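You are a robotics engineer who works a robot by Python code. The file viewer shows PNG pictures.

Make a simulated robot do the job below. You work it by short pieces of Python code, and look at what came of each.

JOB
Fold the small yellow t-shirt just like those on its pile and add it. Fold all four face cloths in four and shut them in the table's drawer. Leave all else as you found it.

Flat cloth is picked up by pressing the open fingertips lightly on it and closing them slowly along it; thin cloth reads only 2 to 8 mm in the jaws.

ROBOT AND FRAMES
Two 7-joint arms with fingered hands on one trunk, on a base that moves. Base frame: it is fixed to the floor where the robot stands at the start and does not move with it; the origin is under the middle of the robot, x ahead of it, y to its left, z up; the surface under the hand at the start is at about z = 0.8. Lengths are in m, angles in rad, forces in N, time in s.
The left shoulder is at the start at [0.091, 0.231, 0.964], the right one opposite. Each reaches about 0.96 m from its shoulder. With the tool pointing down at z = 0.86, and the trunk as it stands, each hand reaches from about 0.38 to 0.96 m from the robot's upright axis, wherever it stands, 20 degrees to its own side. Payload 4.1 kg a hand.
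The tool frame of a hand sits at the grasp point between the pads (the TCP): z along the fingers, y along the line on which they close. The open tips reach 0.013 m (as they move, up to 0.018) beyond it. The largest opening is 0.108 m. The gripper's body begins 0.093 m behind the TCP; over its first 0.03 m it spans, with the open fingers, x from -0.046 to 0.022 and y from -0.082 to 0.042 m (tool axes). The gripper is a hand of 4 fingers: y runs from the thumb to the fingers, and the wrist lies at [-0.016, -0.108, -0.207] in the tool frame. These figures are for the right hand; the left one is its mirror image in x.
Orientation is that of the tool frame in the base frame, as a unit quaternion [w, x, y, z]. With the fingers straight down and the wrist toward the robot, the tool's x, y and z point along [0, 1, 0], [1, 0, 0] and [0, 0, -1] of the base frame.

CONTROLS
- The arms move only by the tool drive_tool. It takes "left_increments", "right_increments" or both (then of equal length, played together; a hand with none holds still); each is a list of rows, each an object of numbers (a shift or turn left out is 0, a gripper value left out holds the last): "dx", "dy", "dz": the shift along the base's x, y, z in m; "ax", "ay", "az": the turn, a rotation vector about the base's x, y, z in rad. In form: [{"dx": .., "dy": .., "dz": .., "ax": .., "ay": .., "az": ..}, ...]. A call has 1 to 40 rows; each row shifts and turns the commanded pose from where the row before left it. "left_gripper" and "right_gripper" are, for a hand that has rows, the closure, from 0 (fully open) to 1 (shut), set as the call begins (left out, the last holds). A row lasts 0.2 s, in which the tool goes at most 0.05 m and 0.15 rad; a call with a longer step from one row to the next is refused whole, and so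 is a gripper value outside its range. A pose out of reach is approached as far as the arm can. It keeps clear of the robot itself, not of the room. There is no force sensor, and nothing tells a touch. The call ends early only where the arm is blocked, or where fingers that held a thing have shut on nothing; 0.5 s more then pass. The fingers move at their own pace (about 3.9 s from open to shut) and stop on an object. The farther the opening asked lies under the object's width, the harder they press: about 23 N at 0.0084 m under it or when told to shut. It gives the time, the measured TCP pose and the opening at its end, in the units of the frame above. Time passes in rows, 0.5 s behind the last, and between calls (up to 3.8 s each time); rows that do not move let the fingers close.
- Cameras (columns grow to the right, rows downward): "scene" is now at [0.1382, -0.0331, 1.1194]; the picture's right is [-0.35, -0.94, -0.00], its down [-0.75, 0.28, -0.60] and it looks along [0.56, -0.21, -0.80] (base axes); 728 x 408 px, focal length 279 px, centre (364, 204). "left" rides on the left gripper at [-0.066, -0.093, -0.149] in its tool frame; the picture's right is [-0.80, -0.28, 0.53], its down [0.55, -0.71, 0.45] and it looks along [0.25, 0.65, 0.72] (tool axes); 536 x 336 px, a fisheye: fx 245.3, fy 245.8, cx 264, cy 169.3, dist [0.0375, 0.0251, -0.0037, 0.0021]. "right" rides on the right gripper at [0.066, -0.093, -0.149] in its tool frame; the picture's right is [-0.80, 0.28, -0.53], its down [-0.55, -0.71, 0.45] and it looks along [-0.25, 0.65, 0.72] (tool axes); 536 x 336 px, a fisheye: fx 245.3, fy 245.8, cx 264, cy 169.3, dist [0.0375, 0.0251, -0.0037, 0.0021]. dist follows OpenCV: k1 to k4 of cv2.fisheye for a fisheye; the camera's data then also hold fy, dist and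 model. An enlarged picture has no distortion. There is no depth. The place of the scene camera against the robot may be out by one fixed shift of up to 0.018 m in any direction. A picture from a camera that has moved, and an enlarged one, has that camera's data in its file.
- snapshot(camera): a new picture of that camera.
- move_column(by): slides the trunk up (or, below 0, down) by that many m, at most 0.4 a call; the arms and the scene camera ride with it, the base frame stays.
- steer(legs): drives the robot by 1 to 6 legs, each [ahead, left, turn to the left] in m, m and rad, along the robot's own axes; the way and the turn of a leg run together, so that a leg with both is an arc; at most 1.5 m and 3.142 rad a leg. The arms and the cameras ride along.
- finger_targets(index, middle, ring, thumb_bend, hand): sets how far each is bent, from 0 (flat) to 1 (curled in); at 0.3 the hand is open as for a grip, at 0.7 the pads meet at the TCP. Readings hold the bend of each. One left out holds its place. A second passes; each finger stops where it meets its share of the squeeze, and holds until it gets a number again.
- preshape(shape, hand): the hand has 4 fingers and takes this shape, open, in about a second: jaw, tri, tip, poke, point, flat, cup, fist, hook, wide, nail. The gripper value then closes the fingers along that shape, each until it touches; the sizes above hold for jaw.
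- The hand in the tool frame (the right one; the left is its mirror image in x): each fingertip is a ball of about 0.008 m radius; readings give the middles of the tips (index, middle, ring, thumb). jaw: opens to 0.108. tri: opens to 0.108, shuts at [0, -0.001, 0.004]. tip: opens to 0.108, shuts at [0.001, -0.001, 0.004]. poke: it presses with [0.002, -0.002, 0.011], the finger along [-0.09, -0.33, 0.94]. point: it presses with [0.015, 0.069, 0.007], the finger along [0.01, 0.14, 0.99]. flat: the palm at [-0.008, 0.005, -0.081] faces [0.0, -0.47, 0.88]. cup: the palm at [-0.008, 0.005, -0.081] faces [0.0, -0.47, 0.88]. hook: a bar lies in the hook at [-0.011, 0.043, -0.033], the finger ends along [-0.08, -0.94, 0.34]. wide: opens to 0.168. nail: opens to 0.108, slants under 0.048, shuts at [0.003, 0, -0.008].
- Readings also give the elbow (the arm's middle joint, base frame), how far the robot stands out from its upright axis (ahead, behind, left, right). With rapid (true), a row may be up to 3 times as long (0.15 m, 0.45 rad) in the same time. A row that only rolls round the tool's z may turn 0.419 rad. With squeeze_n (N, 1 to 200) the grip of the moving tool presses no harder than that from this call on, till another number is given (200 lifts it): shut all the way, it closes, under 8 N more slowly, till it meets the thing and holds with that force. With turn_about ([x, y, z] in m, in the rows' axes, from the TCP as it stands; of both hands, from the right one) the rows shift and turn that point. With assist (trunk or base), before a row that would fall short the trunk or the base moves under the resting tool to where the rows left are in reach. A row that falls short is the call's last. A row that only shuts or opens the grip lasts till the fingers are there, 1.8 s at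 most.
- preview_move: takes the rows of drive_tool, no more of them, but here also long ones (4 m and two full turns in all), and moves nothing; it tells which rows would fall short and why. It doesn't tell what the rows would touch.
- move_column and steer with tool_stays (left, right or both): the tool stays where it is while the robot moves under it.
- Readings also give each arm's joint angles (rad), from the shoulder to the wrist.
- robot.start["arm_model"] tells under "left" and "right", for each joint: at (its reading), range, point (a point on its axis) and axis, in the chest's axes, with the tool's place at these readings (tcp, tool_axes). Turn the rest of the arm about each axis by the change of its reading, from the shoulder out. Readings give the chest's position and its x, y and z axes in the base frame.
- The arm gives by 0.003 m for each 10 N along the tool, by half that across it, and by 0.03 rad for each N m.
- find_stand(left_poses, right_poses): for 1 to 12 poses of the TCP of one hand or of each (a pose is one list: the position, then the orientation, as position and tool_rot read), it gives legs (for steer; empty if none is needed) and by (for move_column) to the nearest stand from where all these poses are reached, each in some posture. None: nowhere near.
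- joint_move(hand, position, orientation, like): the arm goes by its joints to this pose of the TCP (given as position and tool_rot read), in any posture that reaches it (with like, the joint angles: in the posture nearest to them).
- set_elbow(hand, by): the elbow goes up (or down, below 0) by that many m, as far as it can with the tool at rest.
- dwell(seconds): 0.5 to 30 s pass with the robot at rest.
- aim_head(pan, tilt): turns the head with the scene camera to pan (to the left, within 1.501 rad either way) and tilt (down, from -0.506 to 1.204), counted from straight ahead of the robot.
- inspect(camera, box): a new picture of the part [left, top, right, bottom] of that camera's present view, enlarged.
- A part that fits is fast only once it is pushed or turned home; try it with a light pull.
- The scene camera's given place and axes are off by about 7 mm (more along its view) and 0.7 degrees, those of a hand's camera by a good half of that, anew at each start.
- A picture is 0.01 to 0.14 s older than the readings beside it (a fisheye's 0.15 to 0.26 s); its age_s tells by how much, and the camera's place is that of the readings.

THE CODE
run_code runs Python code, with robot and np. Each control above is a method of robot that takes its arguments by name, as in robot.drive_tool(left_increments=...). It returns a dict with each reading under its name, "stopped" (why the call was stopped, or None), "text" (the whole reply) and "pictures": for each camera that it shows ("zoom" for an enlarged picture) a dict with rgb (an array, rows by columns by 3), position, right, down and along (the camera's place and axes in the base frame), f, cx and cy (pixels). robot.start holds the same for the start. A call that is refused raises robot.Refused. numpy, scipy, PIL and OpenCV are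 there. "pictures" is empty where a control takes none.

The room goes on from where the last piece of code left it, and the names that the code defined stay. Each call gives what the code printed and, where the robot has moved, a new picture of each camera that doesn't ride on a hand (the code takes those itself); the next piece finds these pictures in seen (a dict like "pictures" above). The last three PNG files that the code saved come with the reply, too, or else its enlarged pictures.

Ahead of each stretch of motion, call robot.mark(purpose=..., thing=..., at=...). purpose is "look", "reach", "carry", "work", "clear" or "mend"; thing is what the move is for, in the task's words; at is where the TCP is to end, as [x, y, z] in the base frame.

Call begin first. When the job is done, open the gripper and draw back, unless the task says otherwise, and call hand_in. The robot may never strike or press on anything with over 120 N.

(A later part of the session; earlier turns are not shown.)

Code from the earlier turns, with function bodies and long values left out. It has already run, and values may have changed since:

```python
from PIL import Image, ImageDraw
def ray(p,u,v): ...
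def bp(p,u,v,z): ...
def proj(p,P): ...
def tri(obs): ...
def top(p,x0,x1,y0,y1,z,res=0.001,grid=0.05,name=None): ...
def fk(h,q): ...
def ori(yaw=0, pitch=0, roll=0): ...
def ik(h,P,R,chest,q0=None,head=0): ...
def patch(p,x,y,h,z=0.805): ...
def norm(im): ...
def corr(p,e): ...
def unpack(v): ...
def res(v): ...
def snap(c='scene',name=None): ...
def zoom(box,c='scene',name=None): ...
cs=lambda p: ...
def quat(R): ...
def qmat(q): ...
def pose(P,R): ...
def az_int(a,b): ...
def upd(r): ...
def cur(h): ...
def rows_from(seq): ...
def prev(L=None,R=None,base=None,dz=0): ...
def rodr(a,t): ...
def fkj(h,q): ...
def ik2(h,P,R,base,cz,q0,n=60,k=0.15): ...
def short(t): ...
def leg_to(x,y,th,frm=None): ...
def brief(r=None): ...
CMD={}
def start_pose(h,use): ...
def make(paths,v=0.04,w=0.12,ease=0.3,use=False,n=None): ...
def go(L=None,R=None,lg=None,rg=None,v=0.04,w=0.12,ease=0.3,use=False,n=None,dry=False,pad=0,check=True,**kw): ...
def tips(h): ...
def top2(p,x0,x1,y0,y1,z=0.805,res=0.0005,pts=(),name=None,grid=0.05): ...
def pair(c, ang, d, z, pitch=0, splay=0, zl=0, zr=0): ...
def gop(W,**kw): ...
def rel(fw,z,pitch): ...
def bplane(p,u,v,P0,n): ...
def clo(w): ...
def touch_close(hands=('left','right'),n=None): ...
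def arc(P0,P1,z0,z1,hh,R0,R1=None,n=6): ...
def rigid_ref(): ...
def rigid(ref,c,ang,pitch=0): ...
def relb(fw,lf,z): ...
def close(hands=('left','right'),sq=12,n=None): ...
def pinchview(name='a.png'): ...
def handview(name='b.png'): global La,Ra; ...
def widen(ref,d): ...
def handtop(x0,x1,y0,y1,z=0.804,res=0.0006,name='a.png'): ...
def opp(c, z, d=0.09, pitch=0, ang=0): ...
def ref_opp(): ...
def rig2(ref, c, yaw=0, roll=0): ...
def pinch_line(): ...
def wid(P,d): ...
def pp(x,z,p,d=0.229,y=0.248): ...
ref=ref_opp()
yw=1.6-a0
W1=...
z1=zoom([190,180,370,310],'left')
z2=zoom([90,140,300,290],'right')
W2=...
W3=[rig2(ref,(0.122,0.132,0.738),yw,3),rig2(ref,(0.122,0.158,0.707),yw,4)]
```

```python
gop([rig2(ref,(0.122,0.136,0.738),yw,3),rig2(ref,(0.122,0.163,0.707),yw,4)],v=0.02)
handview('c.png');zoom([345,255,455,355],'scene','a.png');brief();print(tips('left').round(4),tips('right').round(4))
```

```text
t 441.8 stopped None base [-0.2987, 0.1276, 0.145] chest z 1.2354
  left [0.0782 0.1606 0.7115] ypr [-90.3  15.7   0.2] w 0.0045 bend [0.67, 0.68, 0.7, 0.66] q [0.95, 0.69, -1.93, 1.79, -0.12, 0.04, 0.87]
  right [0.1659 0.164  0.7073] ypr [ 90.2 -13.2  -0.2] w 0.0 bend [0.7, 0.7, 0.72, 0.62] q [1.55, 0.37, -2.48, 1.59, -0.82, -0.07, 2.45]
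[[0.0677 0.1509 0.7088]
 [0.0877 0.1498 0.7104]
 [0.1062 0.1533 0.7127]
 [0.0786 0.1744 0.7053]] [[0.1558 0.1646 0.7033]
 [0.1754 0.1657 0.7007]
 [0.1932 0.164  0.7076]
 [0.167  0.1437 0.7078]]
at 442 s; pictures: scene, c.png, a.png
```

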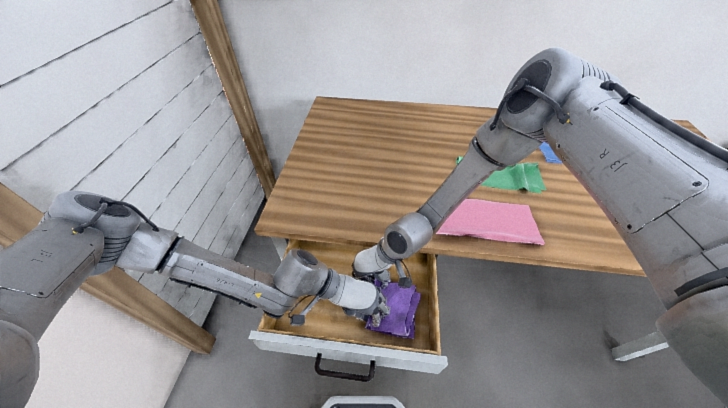

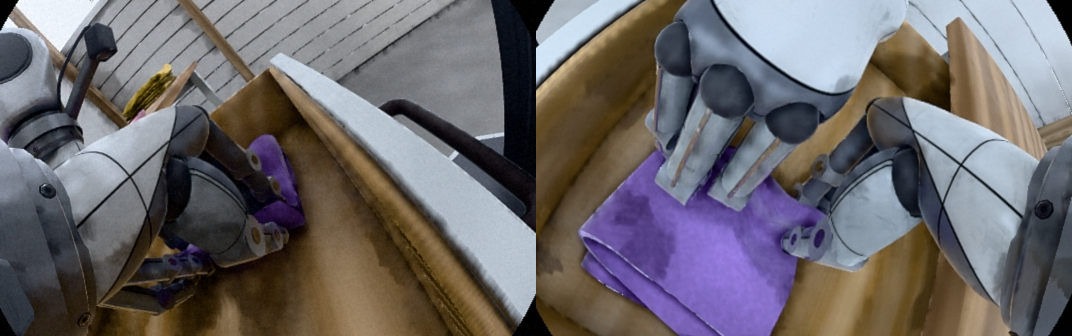

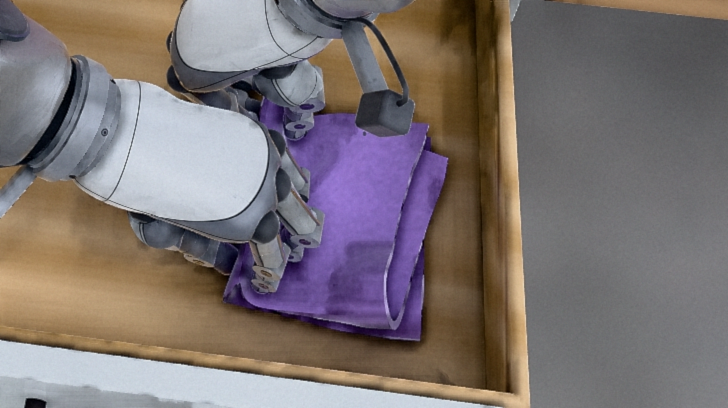

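```python
robot.mark(purpose='clear',thing='purple face cloth',at=[0.10,0.15,0.85])
gop([rig2(ref,(0.122,0.168,0.709),yw,4)],lg=clo(0.042),rg=clo(0.042),n=6,ease=0)
gop([rig2(ref,(0.122,0.172,0.745),yw,6),rig2(ref,(0.125,0.15,0.83),yw,12),rig2(ref,(0.20,0.05,0.875),yw,17)],v=0.035)
brief();handview();zs=zoom([345,255,455,355],'scene','a.png');top2(zs,0.0,0.25,0.0,0.25,z=0.695,res=0.0005,name='c.png')
```

```text
t 447.0 stopped None base [-0.2987, 0.1276, 0.145] chest z 1.2332
  left [0.1565 0.048  0.8753] ypr [-89.9   2.2   0.8] w 0.0402 bend [0.54, 0.55, 0.55, 0.56] q [1.7, 0.41, -2.14, 1.9, 0.24, -0.1, 1.26]
  right [0.2428 0.0493 0.8719] ypr [90.5 -0.6  0.2] w 0.0423 bend [0.55, 0.55, 0.54, 0.55] q [1.37, 1.11, -1.91, 1.79, -0.88, 0.4, 2.03]
at 447 s; pictures: scene, b.png, a.png, c.png
```

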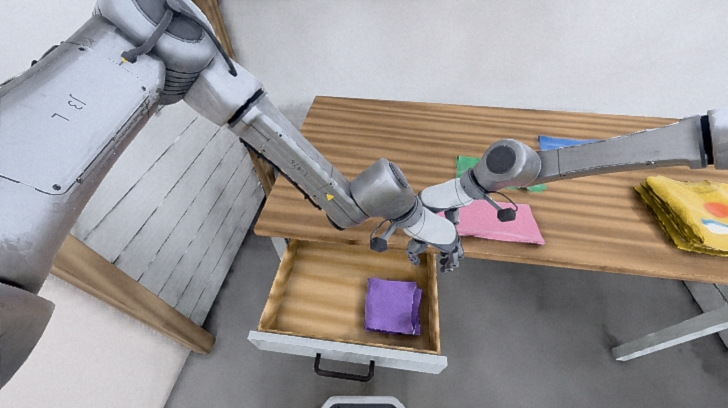

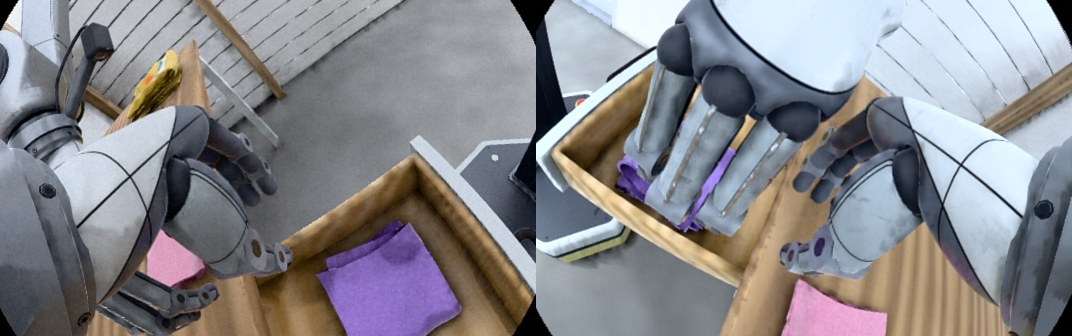

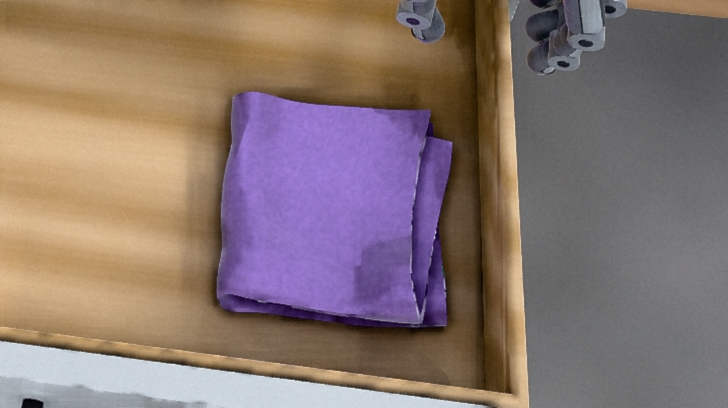

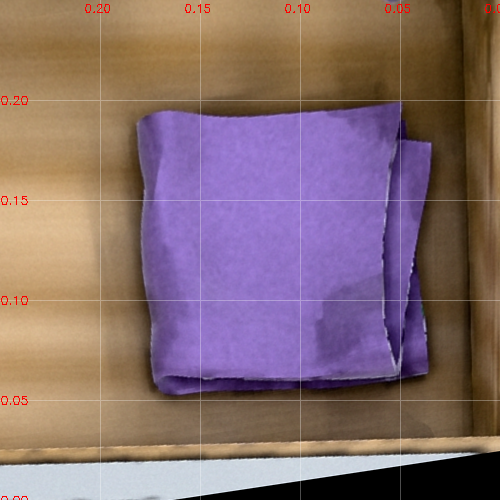

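```python
zs=zoom([420,180,560,260],'scene','a.png');top2(zs,0.24,0.48,-0.30,0.06,z=0.807,res=0.0005,name='b.png')
for base in[None,(-0.297,0.042,0.142),(-0.297,0.0,0.10),(-0.27,-0.03,0.1)]:
    P=[opp((0.36,-0.10),0.88,0.088,5),opp((0.355,-0.235),0.84,0.088,8),opp((0.355,-0.235),0.812,0.088,14),opp((0.355,-0.12),0.91,0.088,0),opp((0.355,0.0),0.826,0.088,-15),opp((0.355,-0.11),0.815,0.088,18),opp((0.33,-0.11),0.94,0.088,10),opp((0.122,0.44),0.90,0.088,12),opp((0.122,0.44),0.85,0.088,12),opp((0.122,0.25),0.705,0.088,12)]
    print(base,short(prev(L=[p[0] for p in P],R=[p[1] for p in P],base=base))[:260])
```

```text
None left hand would fall short: row 2, 3, 4, 6, 7 (row 2: the arm would meet the robot's body; short by 0.123 m and 0.052 rad; another posture of the arm reaches the last pose; with assist the robot looks for a place from which the ro
(-0.297, 0.042, 0.142) left hand would fall short: row 2, 3, 4 (row 2: the arm would meet the robot's body; short by 0.041 m and 0.017 rad; another posture of the arm reaches the last pose; with assist the robot looks for a place from which the rows are
(-0.297, 0.0, 0.1) left hand would fall short: row 3 (row 3: the arm would meet the robot's body; short by 0.012 m and 0.035 rad; another posture of the arm reaches the last pose; with assist the robot looks for a place from which the rows are in re
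(-0.27, -0.03, 0.1) right hand would fall short: row 9 (row 9: the arm would meet the robot's body; short by 0.029 m and 0.0 rad; another posture of the arm reaches the last pose; with assist the robot looks for a place from which the rows are in rea
at 447 s; pictures: scene, a.png, b.png
```

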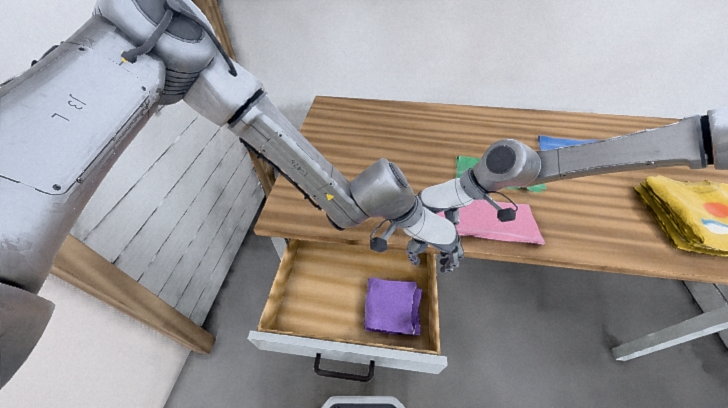

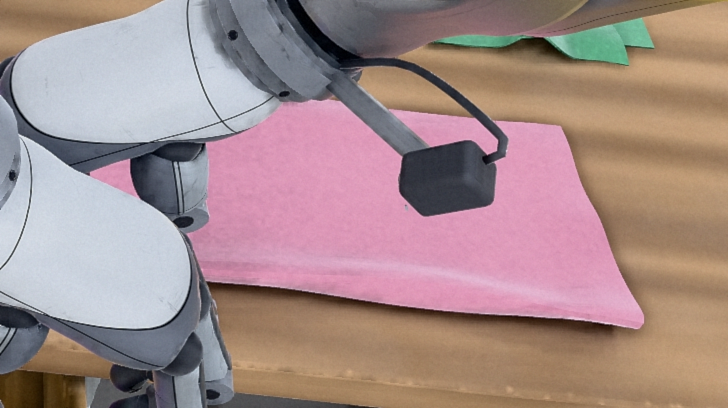

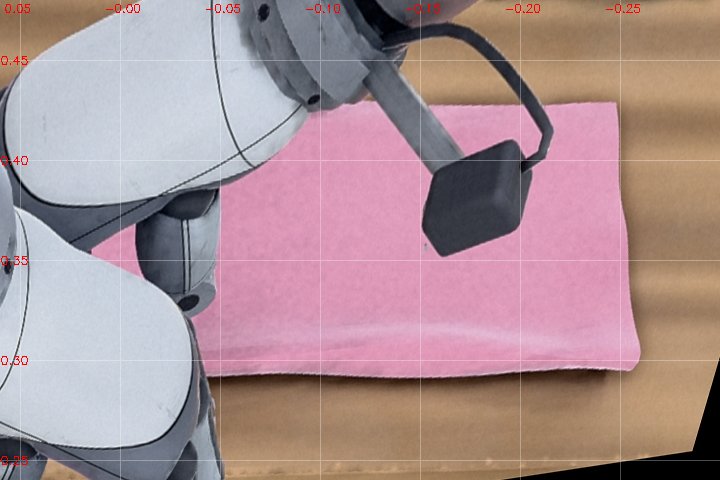

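```python
P=[opp((0.36,-0.10),0.88,0.088,5),opp((0.358,-0.24),0.84,0.088,8),opp((0.358,-0.24),0.812,0.088,14),opp((0.355,-0.12),0.91,0.088,0),opp((0.355,0.0),0.826,0.088,-15),opp((0.355,-0.11),0.815,0.088,18),opp((0.33,-0.11),0.94,0.088,10),opp((0.122,0.44),0.90,0.088,12),opp((0.122,0.44),0.85,0.088,12),opp((0.122,0.25),0.705,0.088,12)]
for base in[(-0.297,-0.02,0.1),(-0.31,-0.02,0.1),(-0.31,-0.04,0.12),(-0.31,0.02,0.03),(-0.32,0.05,-0.02),(-0.31,-0.08,0.18)]:
    for dz in(0,-0.04):
        print(base,dz,short(prev(L=[p[0] for p in P],R=[p[1] for p in P],base=base,dz=dz))[:130])
```

```text
(-0.297, -0.02, 0.1) 0 right hand would fall short: row 9 (row 9: the arm would meet the robot's body; short by 0.007 m and 0.0 rad; another posture of t
(-0.297, -0.02, 0.1) -0.04 every row is in reach
(-0.31, -0.02, 0.1) 0 left hand would fall short: row 3 (row 3: the arm would meet the robot's body; short by 0.012 m and 0.035 rad; another posture of 
(-0.31, -0.02, 0.1) -0.04 every row is in reach
(-0.31, -0.04, 0.12) 0 left hand would fall short: row 3 (row 3: the arm would meet the robot's body; short by 0.003 m and 0.017 rad; another posture of 
(-0.31, -0.04, 0.12) -0.04 right hand would fall short: row 9 (row 9: the arm would meet the robot's body; short by 0.039 m and 0.0 rad; another posture of t
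(-0.31, 0.02, 0.03) 0 left hand would fall short: row 3 (row 3: the arm would meet the robot's body; short by 0.019 m and 0.07 rad; another posture of t
(-0.31, 0.02, 0.03) -0.04 left hand would fall short: row 3 (row 3: the arm would meet the robot's body; short by 0.006 m and 0.017 rad; another posture of 
(-0.32, 0.05, -0.02) 0 left hand would fall short: row 2, 3, 4 (row 2: the arm is stretched; short by 0.023 m and 0.0 rad; another posture of the arm rea
(-0.32, 0.05, -0.02) -0.04 left hand would fall short: row 3 (row 3: the arm would meet the robot's body; short by 0.023 m and 0.087 rad; another posture of 
(-0.31, -0.08, 0.18) 0 right hand would fall short: row 8, 9, 10 (row 8: the arm would meet the robot's body; short by 0.026 m and 0.0 rad; another postu
(-0.31, -0.08, 0.18) -0.04 right hand would fall short: row 8, 9 (row 8: the arm would meet the robot's body; short by 0.021 m and 0.0 rad; another posture o
at 447 s; pictures: scene
```

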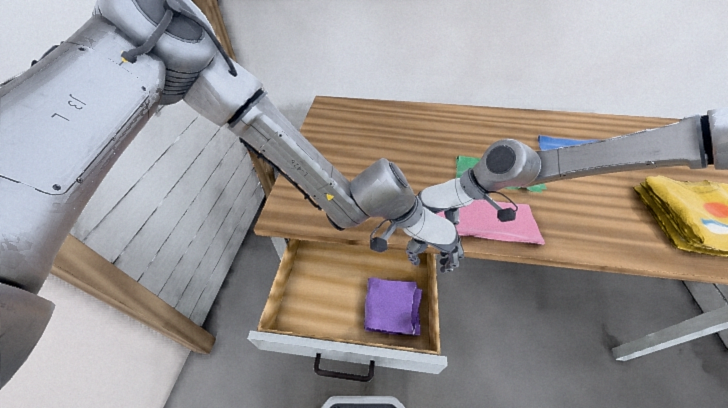

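```python
robot.mark(purpose='reach',thing='pink face cloth',at=[0.315,-0.243,0.812])
upd(robot.steer(legs=[leg_to(-0.285,-0.07,0.09)]));CMD.clear();brief()
zs=snap('scene');top2(zs,0.24,0.48,-0.30,0.06,z=0.807,res=0.0005,name='b.png')
```

```text
t 449.1 stopped None base [-0.2811, -0.0745, 0.088] chest z 1.2332
  left [ 0.1652 -0.1818  0.8751] ypr [-93.5   2.2   0.8] w 0.0402 bend [0.54, 0.55, 0.55, 0.56] q [1.7, 0.41, -2.14, 1.9, 0.24, -0.1, 1.26]
  right [ 0.2513 -0.1862  0.8715] ypr [87.  -0.4  0.4] w 0.0423 bend [0.55, 0.55, 0.54, 0.55] q [1.36, 1.11, -1.9, 1.78, -0.88, 0.4, 2.02]
at 449 s; pictures: scene, b.png
```

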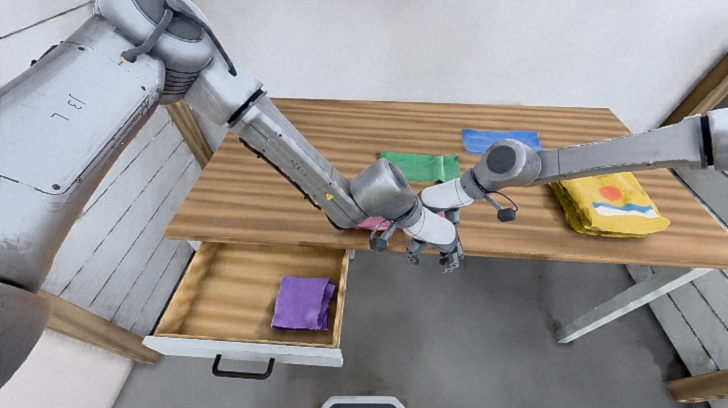

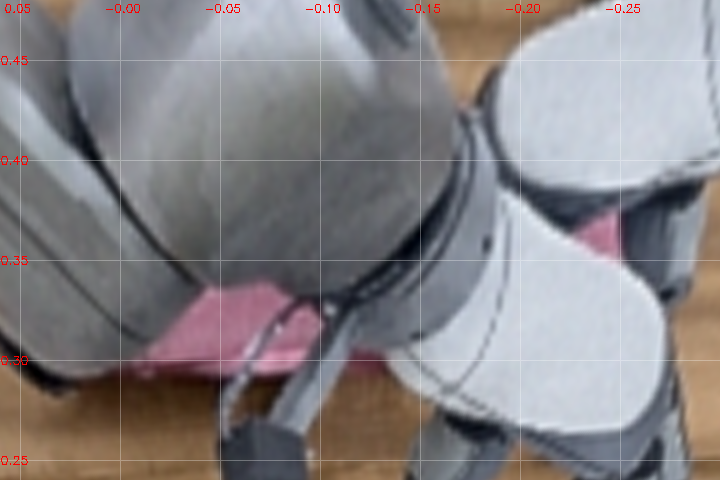

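```python
go(L=[((0.27,-0.235,0.868),ori(-89,-3)),((0.317,-0.249,0.838),ori(-86,-6))],R=[((0.358,-0.232,0.868),ori(91,6)),((0.405,-0.242,0.838),ori(94,9.5))],lg=clo(0.037),rg=clo(0.037),v=0.03)
brief();handview();handtop(0.25,0.47,-0.34,-0.12,z=0.806,res=0.0005,name='a.png')
z2=zoom([90,170,330,310],'right','c.png')
```

```text
t 451.6 stopped None base [-0.2811, -0.0745, 0.088] chest z 1.2341
  left [ 0.3176 -0.2475  0.8383] ypr [-85.9  -5.9  -0. ] w 0.0366 bend [0.56, 0.56, 0.56, 0.56] q [1.82, -0.02, -2.45, 1.17, 0.52, 0.37, 1.47]
  right [ 0.4048 -0.24    0.8381] ypr [93.8  9.6 -0.1] w 0.0387 bend [0.56, 0.56, 0.56, 0.56] q [1.09, 0.91, -1.58, 1.04, -0.48, 0.96, 1.33]
at 452 s; pictures: scene, b.png, a.png, c.png
```

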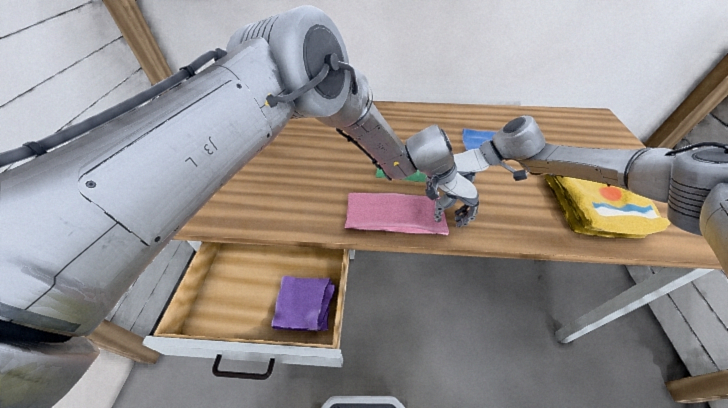

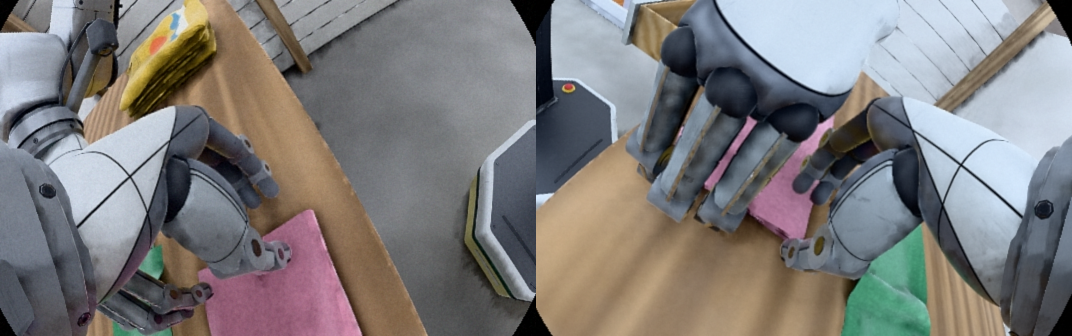

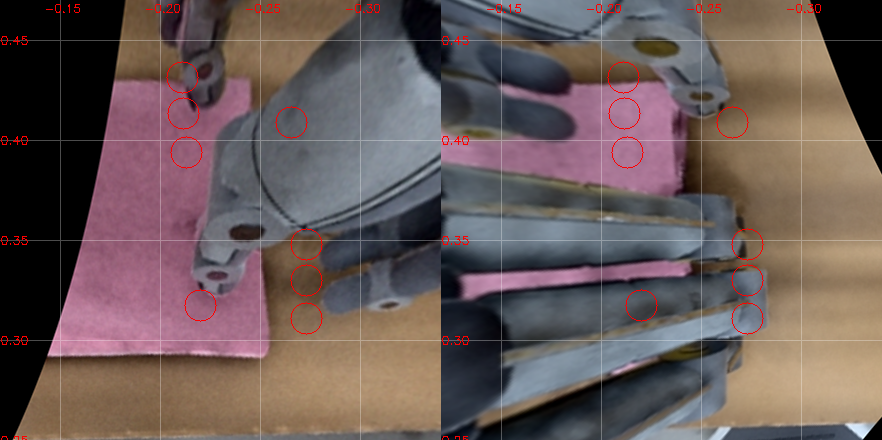

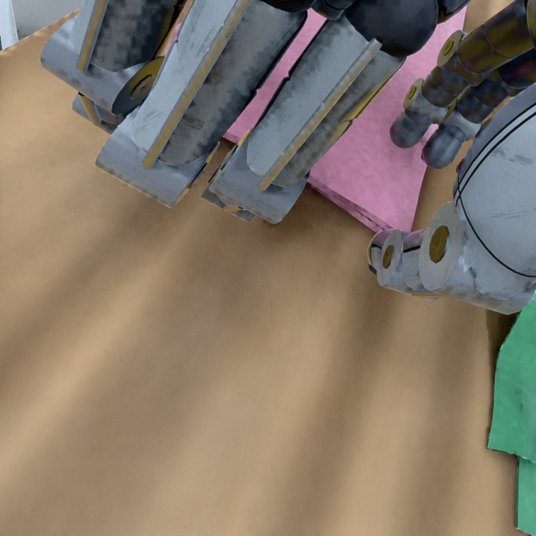

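```python
zs=zoom([335,175,465,250],'scene');top2(zs,0.26,0.46,-0.28,0.06,z=0.807,res=0.0004,name='a.png')
go(L=[((0.316,-0.246,0.8108),ori(-86,-6))],R=[((0.404,-0.238,0.8108),ori(94,9.5))],v=0.014)
print(tips('left').round(4),tips('right').round(4));brief()
```

```text
[[ 0.3097 -0.2722  0.8086]
 [ 0.3289 -0.2718  0.8089]
 [ 0.3465 -0.2721  0.812 ]
 [ 0.3164 -0.2193  0.8154]] [[ 0.3946 -0.2142  0.8168]
 [ 0.4134 -0.2107  0.8172]
 [ 0.4311 -0.2102  0.8205]
 [ 0.4085 -0.264   0.8097]]
t 452.9 stopped None base [-0.281, -0.0745, 0.088] chest z 1.2341
  left [ 0.3165 -0.2463  0.8154] ypr [-85.9  -6.    0.2] w 0.0369 bend [0.57, 0.56, 0.56, 0.56] q [1.74, -0.03, -2.44, 1.09, 0.41, 0.37, 1.53]
  right [ 0.405  -0.239   0.8169] ypr [94.2  8.8 -0.2] w 0.0393 bend [0.56, 0.56, 0.56, 0.55] q [1.07, 0.87, -1.59, 0.98, -0.48, 0.96, 1.3]
at 453 s; pictures: scene, a.png
```

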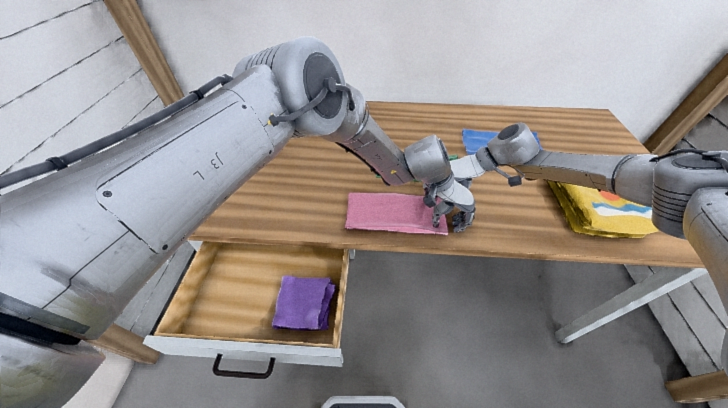

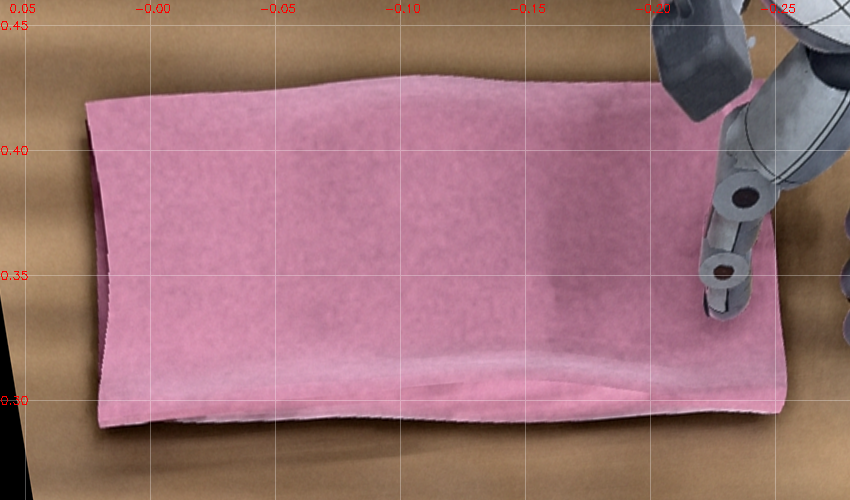

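```python
go(L=[((0.316,-0.2455,0.8108),ori(-86,-6.5)),((0.316,-0.243,0.8105),ori(-86,-11))],R=[((0.404,-0.238,0.8108),ori(94,9.5)),((0.404,-0.2355,0.8105),ori(94,14))],n=6,ease=0.8,lg=1,rg=1,pad=3,use=True,squeeze_n=13)
print(tips('left').round(4),tips('right').round(4));brief();handview('c.png')
z1=zoom([140,170,340,320],'left');z2=zoom([130,150,330,300],'right');Image.fromarray(np.hstack([z1['rgb'],z2['rgb']])).save('b.png');zs=zoom([400,185,490,245],'scene','a.png')
```

```text
[[ 0.3083 -0.2459  0.8096]
 [ 0.3275 -0.2445  0.8068]
 [ 0.3446 -0.2433  0.8127]
 [ 0.3165 -0.2261  0.8138]] [[ 0.3965 -0.2336  0.8136]
 [ 0.4151 -0.2357  0.8134]
 [ 0.4319 -0.2353  0.817 ]
 [ 0.4063 -0.2499  0.8111]]
t 455.2 stopped None base [-0.281, -0.0745, 0.088] chest z 1.2329
  left [ 0.3169 -0.244   0.8141] ypr [-85.9 -10.9   0.4] w 0.0 bend [0.7, 0.71, 0.71, 0.65] q [1.74, -0.07, -2.46, 0.99, 0.18, 0.46, 1.78]
  right [ 0.4058 -0.2375  0.8176] ypr [94.1 13.6 -0.3] w 0.0 bend [0.68, 0.71, 0.72, 0.7] q [1.03, 0.86, -1.54, 0.94, -0.42, 1.0, 1.24]
at 456 s; pictures: scene, c.png, b.png, a.png
```

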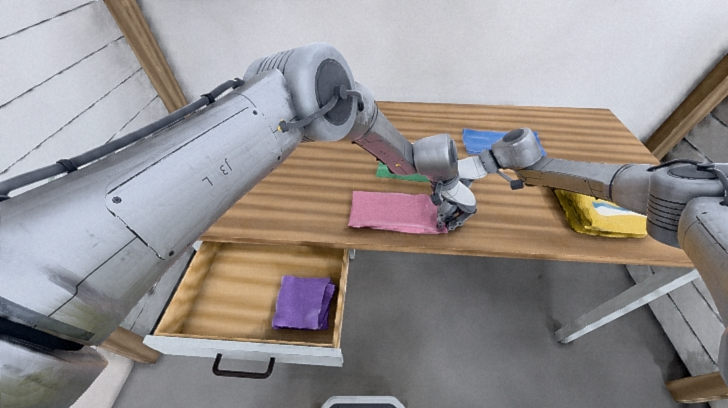

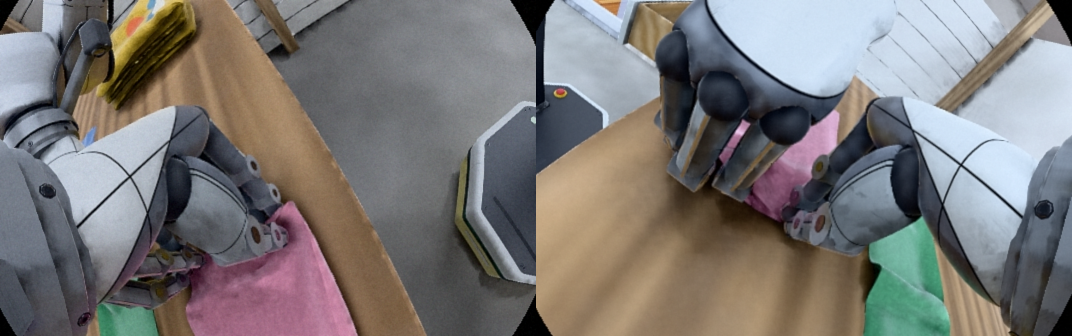

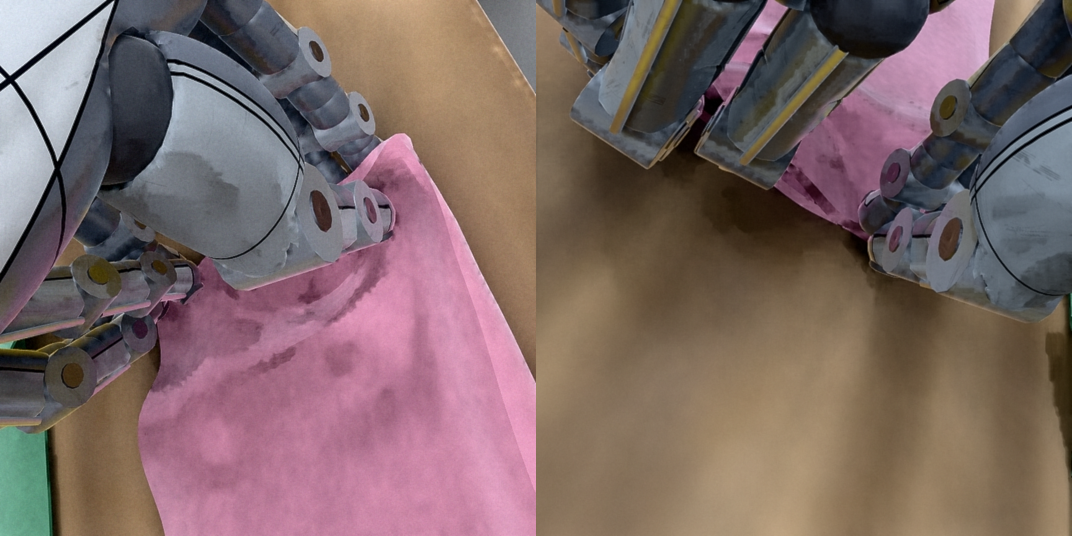

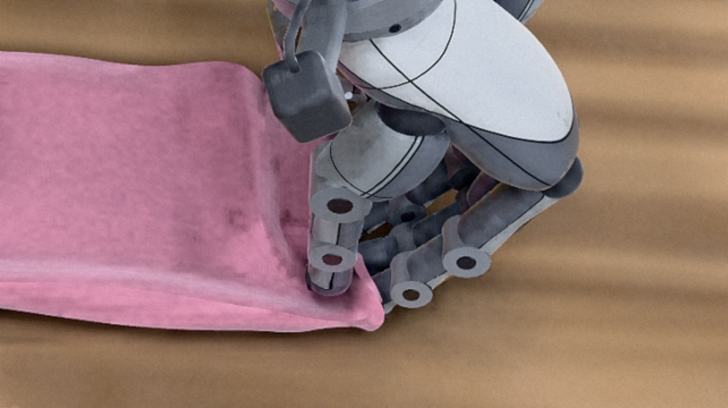

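```python
z1=zoom([150,235,250,325],'left');z2=zoom([205,170,305,260],'right');Image.fromarray(np.hstack([z1['rgb'],z2['rgb']])).save('b.png')
handtop(0.25,0.47,-0.32,-0.10,z=0.807,res=0.0005,name='a.png')
```

```text
at 456 s; pictures: b.png, a.png
```

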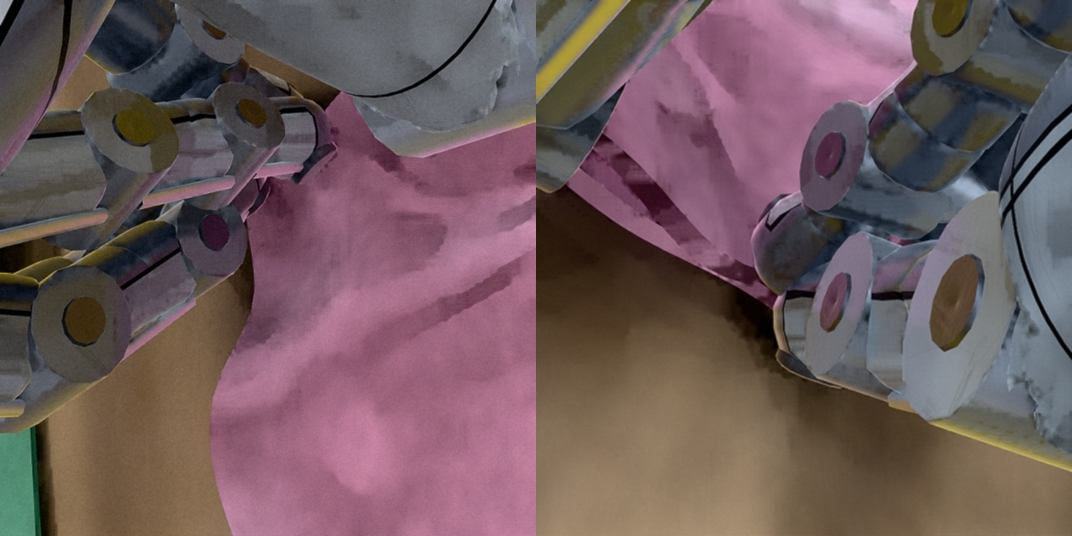

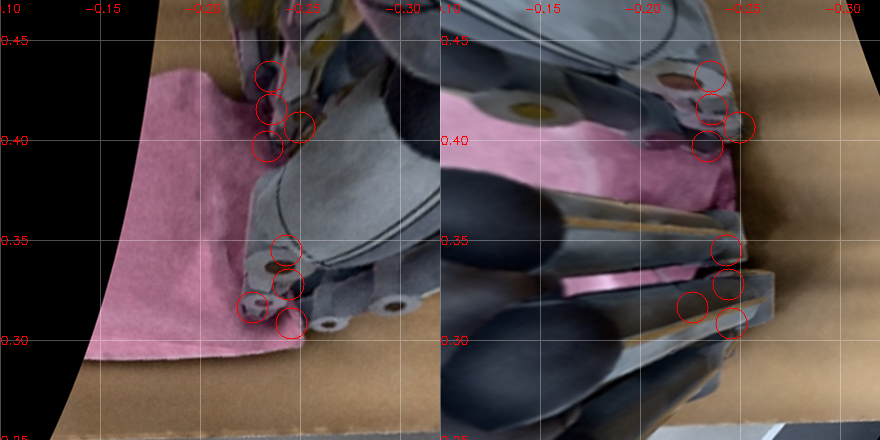

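```python
robot.mark(purpose='mend',thing='pink face cloth',at=[0.404,-0.24,0.811])
go(R=[((0.405,-0.238,0.826),ori(94,11)),((0.404,-0.242,0.836),ori(94,5))],L=[((0.3165,-0.246,0.819),ori(-86,-9)),((0.3165,-0.25,0.823),ori(-86,-6))],rg=clo(0.037),n=7,ease=0)
brief();handview('c.png');handtop(0.25,0.47,-0.32,-0.10,z=0.807,res=0.0005,name='a.png')
z1=zoom([140,170,340,320],'left');z2=zoom([130,150,330,300],'right');Image.fromarray(np.hstack([z1['rgb'],z2['rgb']])).save('b.png')
```

```text
t 458.2 stopped None base [-0.2811, -0.0745, 0.088] chest z 1.2334
  left [ 0.316  -0.2486  0.8195] ypr [-86.2  -6.4  -0.2] w 0.0 bend [0.7, 0.71, 0.72, 0.68] q [1.66, 0.02, -2.28, 0.99, -0.06, 0.44, 1.86]
  right [ 0.4026 -0.24    0.829 ] ypr [94.   5.3  0.3] w 0.0372 bend [0.56, 0.56, 0.56, 0.57] q [1.12, 0.9, -1.63, 1.05, -0.53, 0.92, 1.39]
at 458 s; pictures: scene, c.png, a.png, b.png
```

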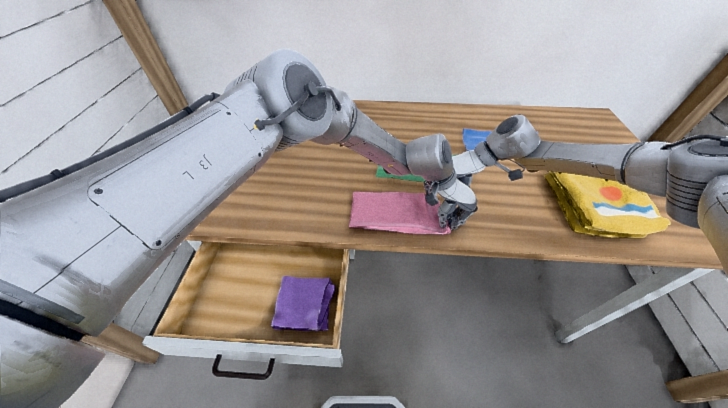

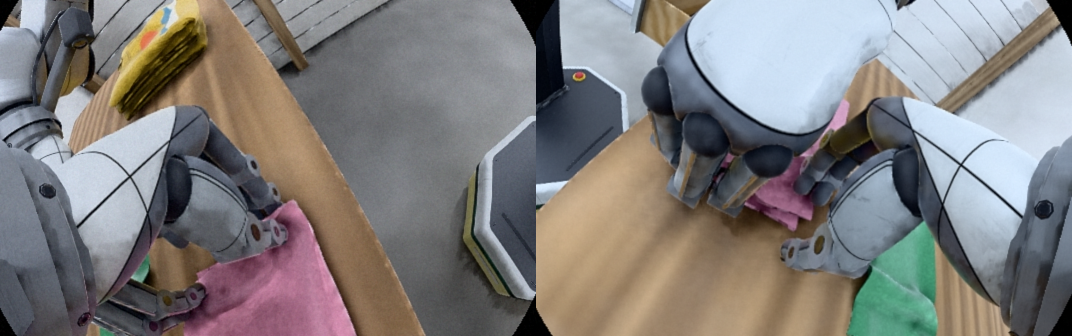

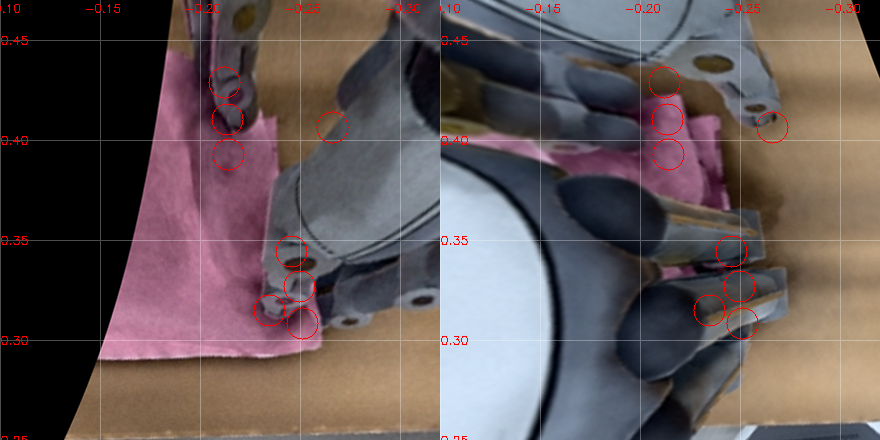

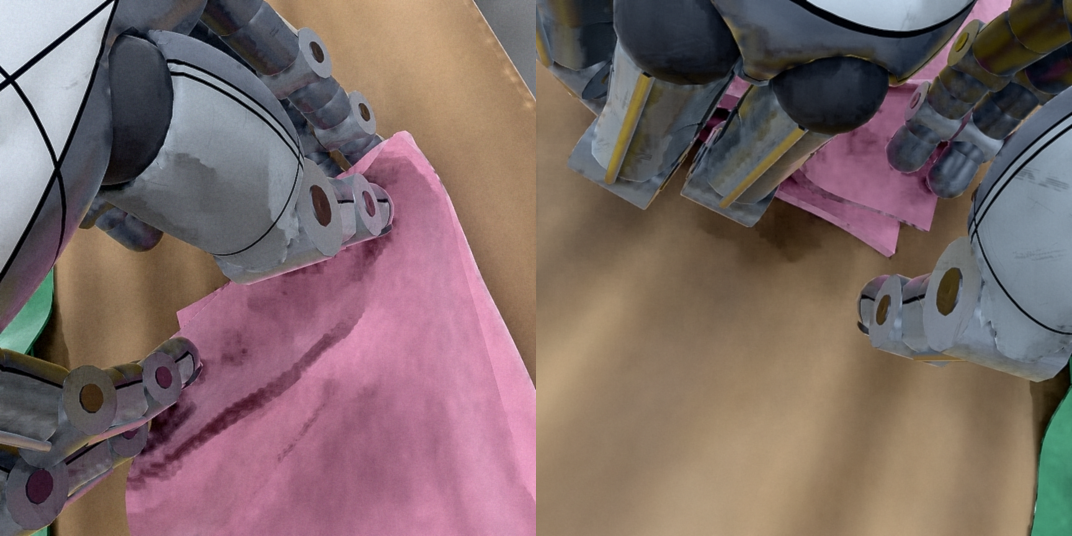

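```python
go(R=[((0.400,-0.231,0.826),ori(96,5.3)),((0.400,-0.230,0.8115),ori(96,5.3))],v=0.01)
print(tips('right').round(4));brief();handview('c.png')
z1=zoom([140,170,340,320],'left');z2=zoom([130,150,330,300],'right');Image.fromarray(np.hstack([z1['rgb'],z2['rgb']])).save('b.png')
```

```text
[[ 0.3898 -0.2036  0.8145]
 [ 0.4073 -0.2025  0.8148]
 [ 0.4257 -0.2004  0.8187]
 [ 0.405  -0.2552  0.8105]]
t 459.4 stopped None base [-0.2811, -0.0745, 0.088] chest z 1.2336
  left [ 0.3154 -0.2485  0.8199] ypr [-86.2  -6.3  -0.3] w 0.0 bend [0.7, 0.71, 0.72, 0.68] q [1.66, 0.02, -2.28, 0.99, -0.06, 0.44, 1.86]
  right [ 0.4004 -0.229   0.816 ] ypr [96.   5.5 -0.2] w 0.0372 bend [0.57, 0.56, 0.56, 0.56] q [1.11, 0.86, -1.63, 1.01, -0.53, 0.93, 1.35]
at 459 s; pictures: scene, c.png, b.png
```

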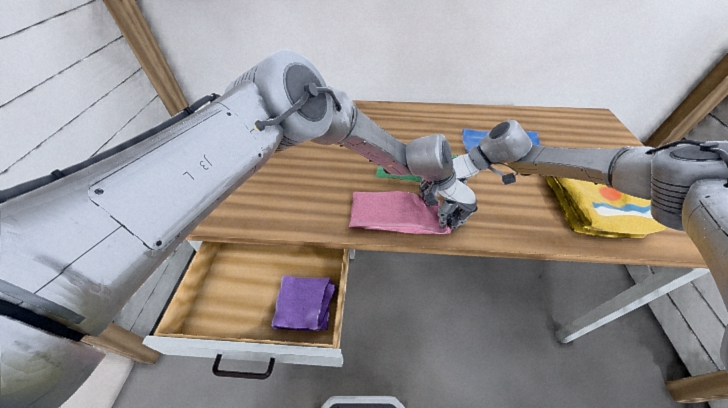

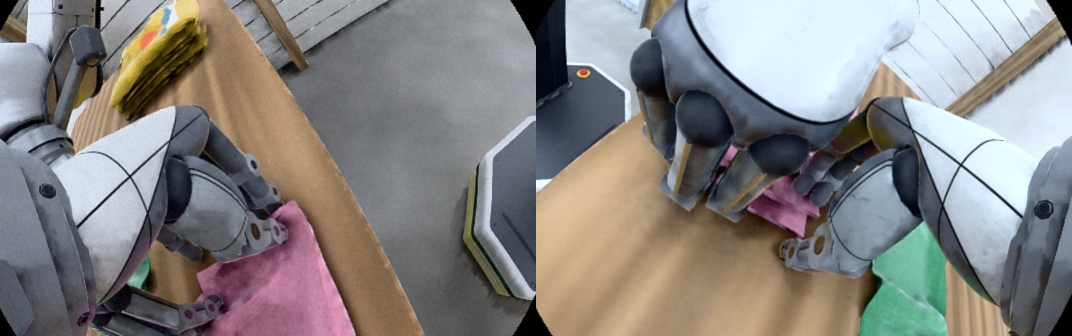

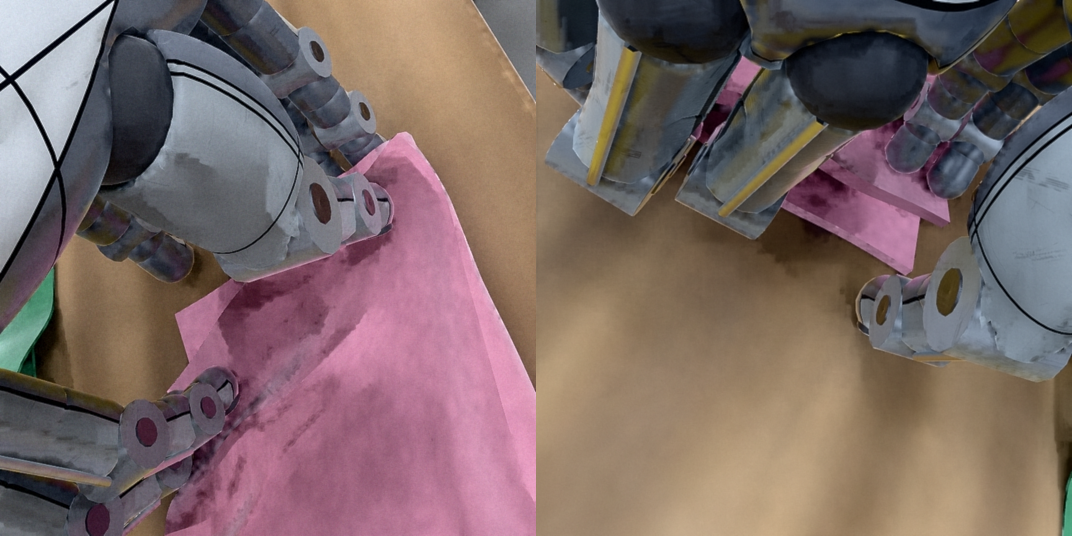

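```python
go(R=[((0.400,-0.229,0.832),ori(96,2)),((0.400,-0.21,0.842),ori(96,-3)),((0.400,-0.186,0.836),ori(95,-8)),((0.400,-0.186,0.8245),ori(95,-8))],v=0.016)
handview('c.png');print(tips('right').round(4))
go(R=[((0.400,-0.215,0.8235),ori(95,-4)),((0.400,-0.228,0.8205),ori(96,2))],v=0.01,use=True)
print(tips('right').round(4));brief();handview('a.png')
z1=zoom([140,170,340,320],'left');z2=zoom([130,150,330,300],'right');Image.fromarray(np.hstack([z1['rgb'],z2['rgb']])).save('b.png')
```

```text
[[ 0.3888 -0.1626  0.8158]
 [ 0.4066 -0.1601  0.8162]
 [ 0.4249 -0.1574  0.8198]
 [ 0.4034 -0.2123  0.824 ]]
[[ 0.3881 -0.2003  0.8155]
 [ 0.4064 -0.1998  0.8158]
 [ 0.4248 -0.1974  0.8195]
 [ 0.4041 -0.2526  0.8145]]
t 462.6 stopped None base [-0.281, -0.0745, 0.088] chest z 1.2334
  left [ 0.3157 -0.2485  0.8196] ypr [-86.2  -6.3  -0.3] w 0.0 bend [0.7, 0.71, 0.72, 0.67] q [1.66, 0.02, -2.28, 0.99, -0.06, 0.44, 1.86]
  right [ 0.3995 -0.2262  0.8185] ypr [96.   2.3  0.2] w 0.0369 bend [0.55, 0.57, 0.56, 0.57] q [1.14, 0.86, -1.66, 1.04, -0.58, 0.91, 1.42]
at 463 s; pictures: scene, c.png, a.png, b.png
```

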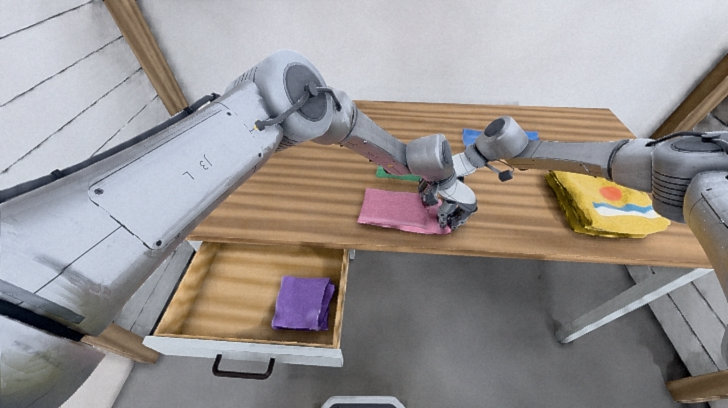

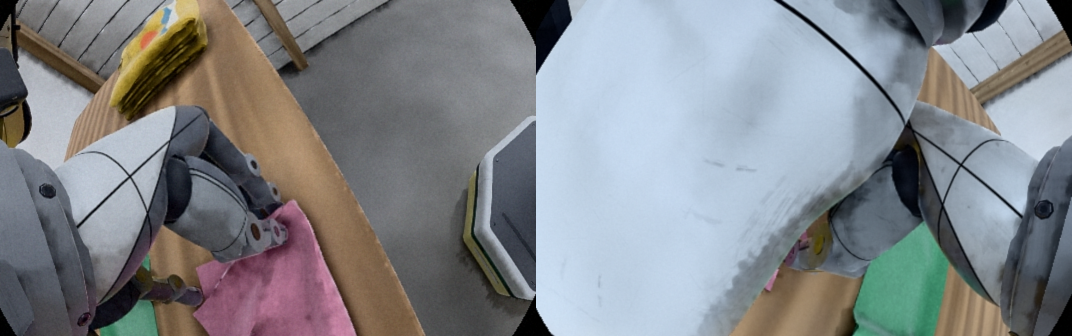

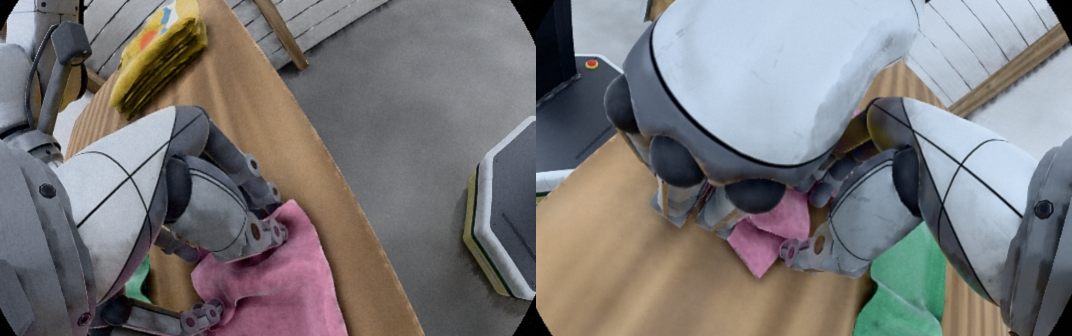

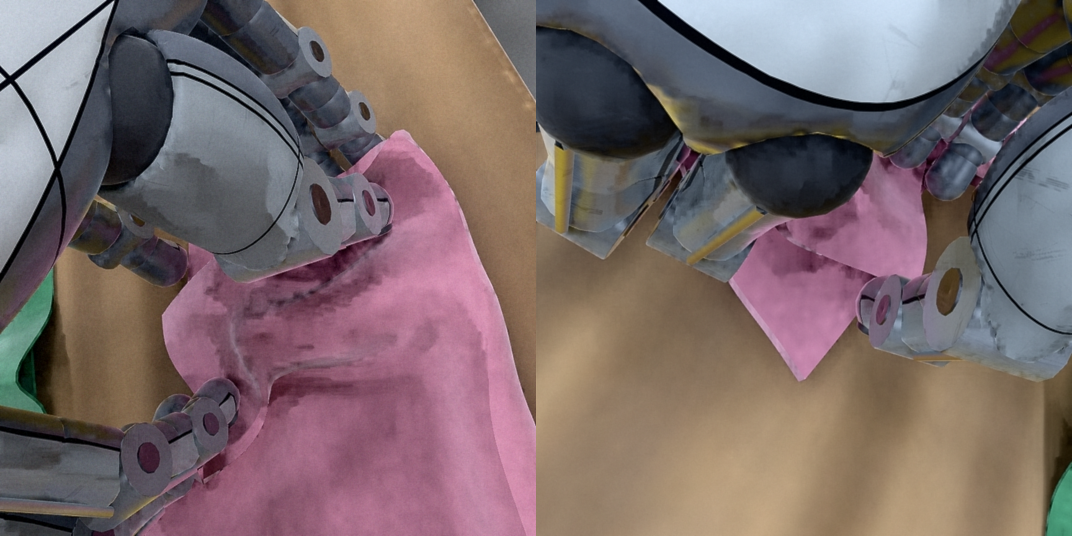

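```python
zs=zoom([345,170,485,250],'scene','a.png');handtop(0.25,0.50,-0.34,-0.06,z=0.807,res=0.0005,name='b.png')
```

```text
at 463 s; pictures: a.png, b.png
```

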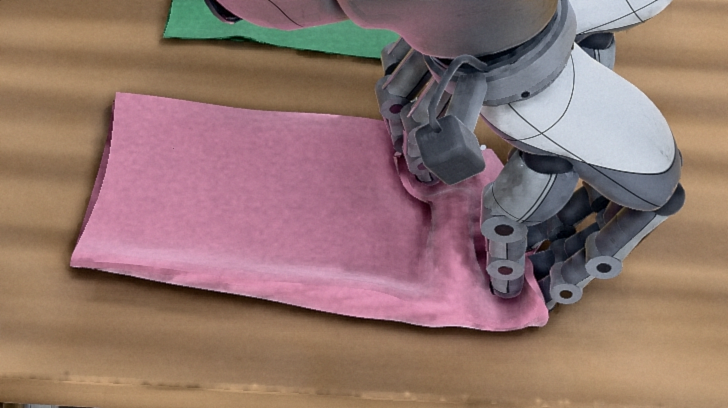

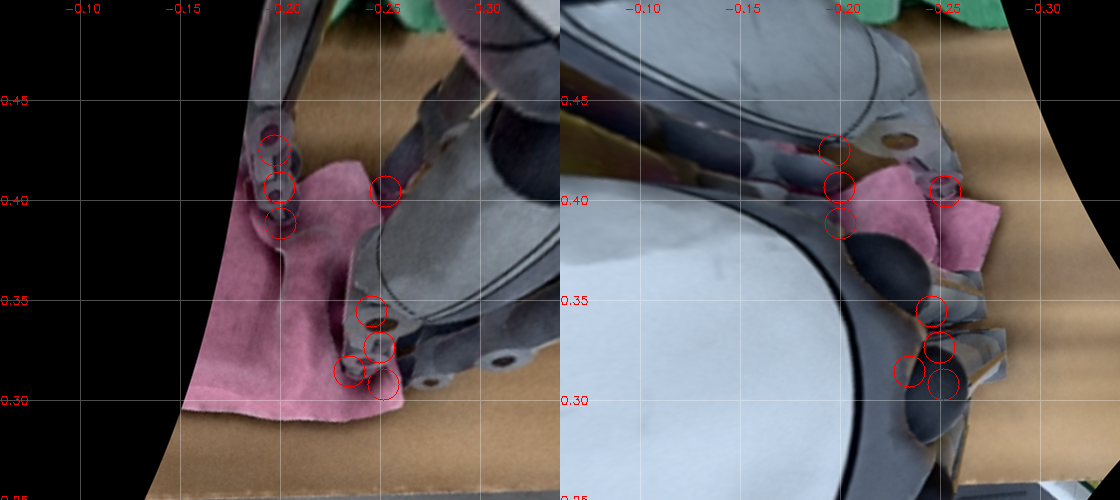

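```python
go(R=[((0.402,-0.228,0.842),ori(95,4)),((0.425,-0.235,0.87),ori(92,6))],v=0.02)
brief();handview('c.png');handtop(0.25,0.50,-0.34,-0.06,z=0.807,res=0.0005,name='a.png')
z1=zoom([140,170,340,330],'left');z2=zoom([130,130,330,300],'right');Image.fromarray(np.hstack([z1['rgb'],z2['rgb']])).save('b.png')
```

```text
t 463.9 stopped None base [-0.2811, -0.0745, 0.088] chest z 1.2334
  left [ 0.3159 -0.2487  0.8194] ypr [-86.2  -6.4  -0.2] w 0.0 bend [0.7, 0.71, 0.72, 0.68] q [1.66, 0.02, -2.28, 0.99, -0.06, 0.44, 1.86]
  right [ 0.4249 -0.2372  0.8676] ypr [92.2  5.5 -0.1] w 0.0369 bend [0.56, 0.56, 0.56, 0.57] q [1.18, 0.91, -1.61, 1.02, -0.53, 0.96, 1.45]
at 464 s; pictures: scene, c.png, a.png, b.png
```

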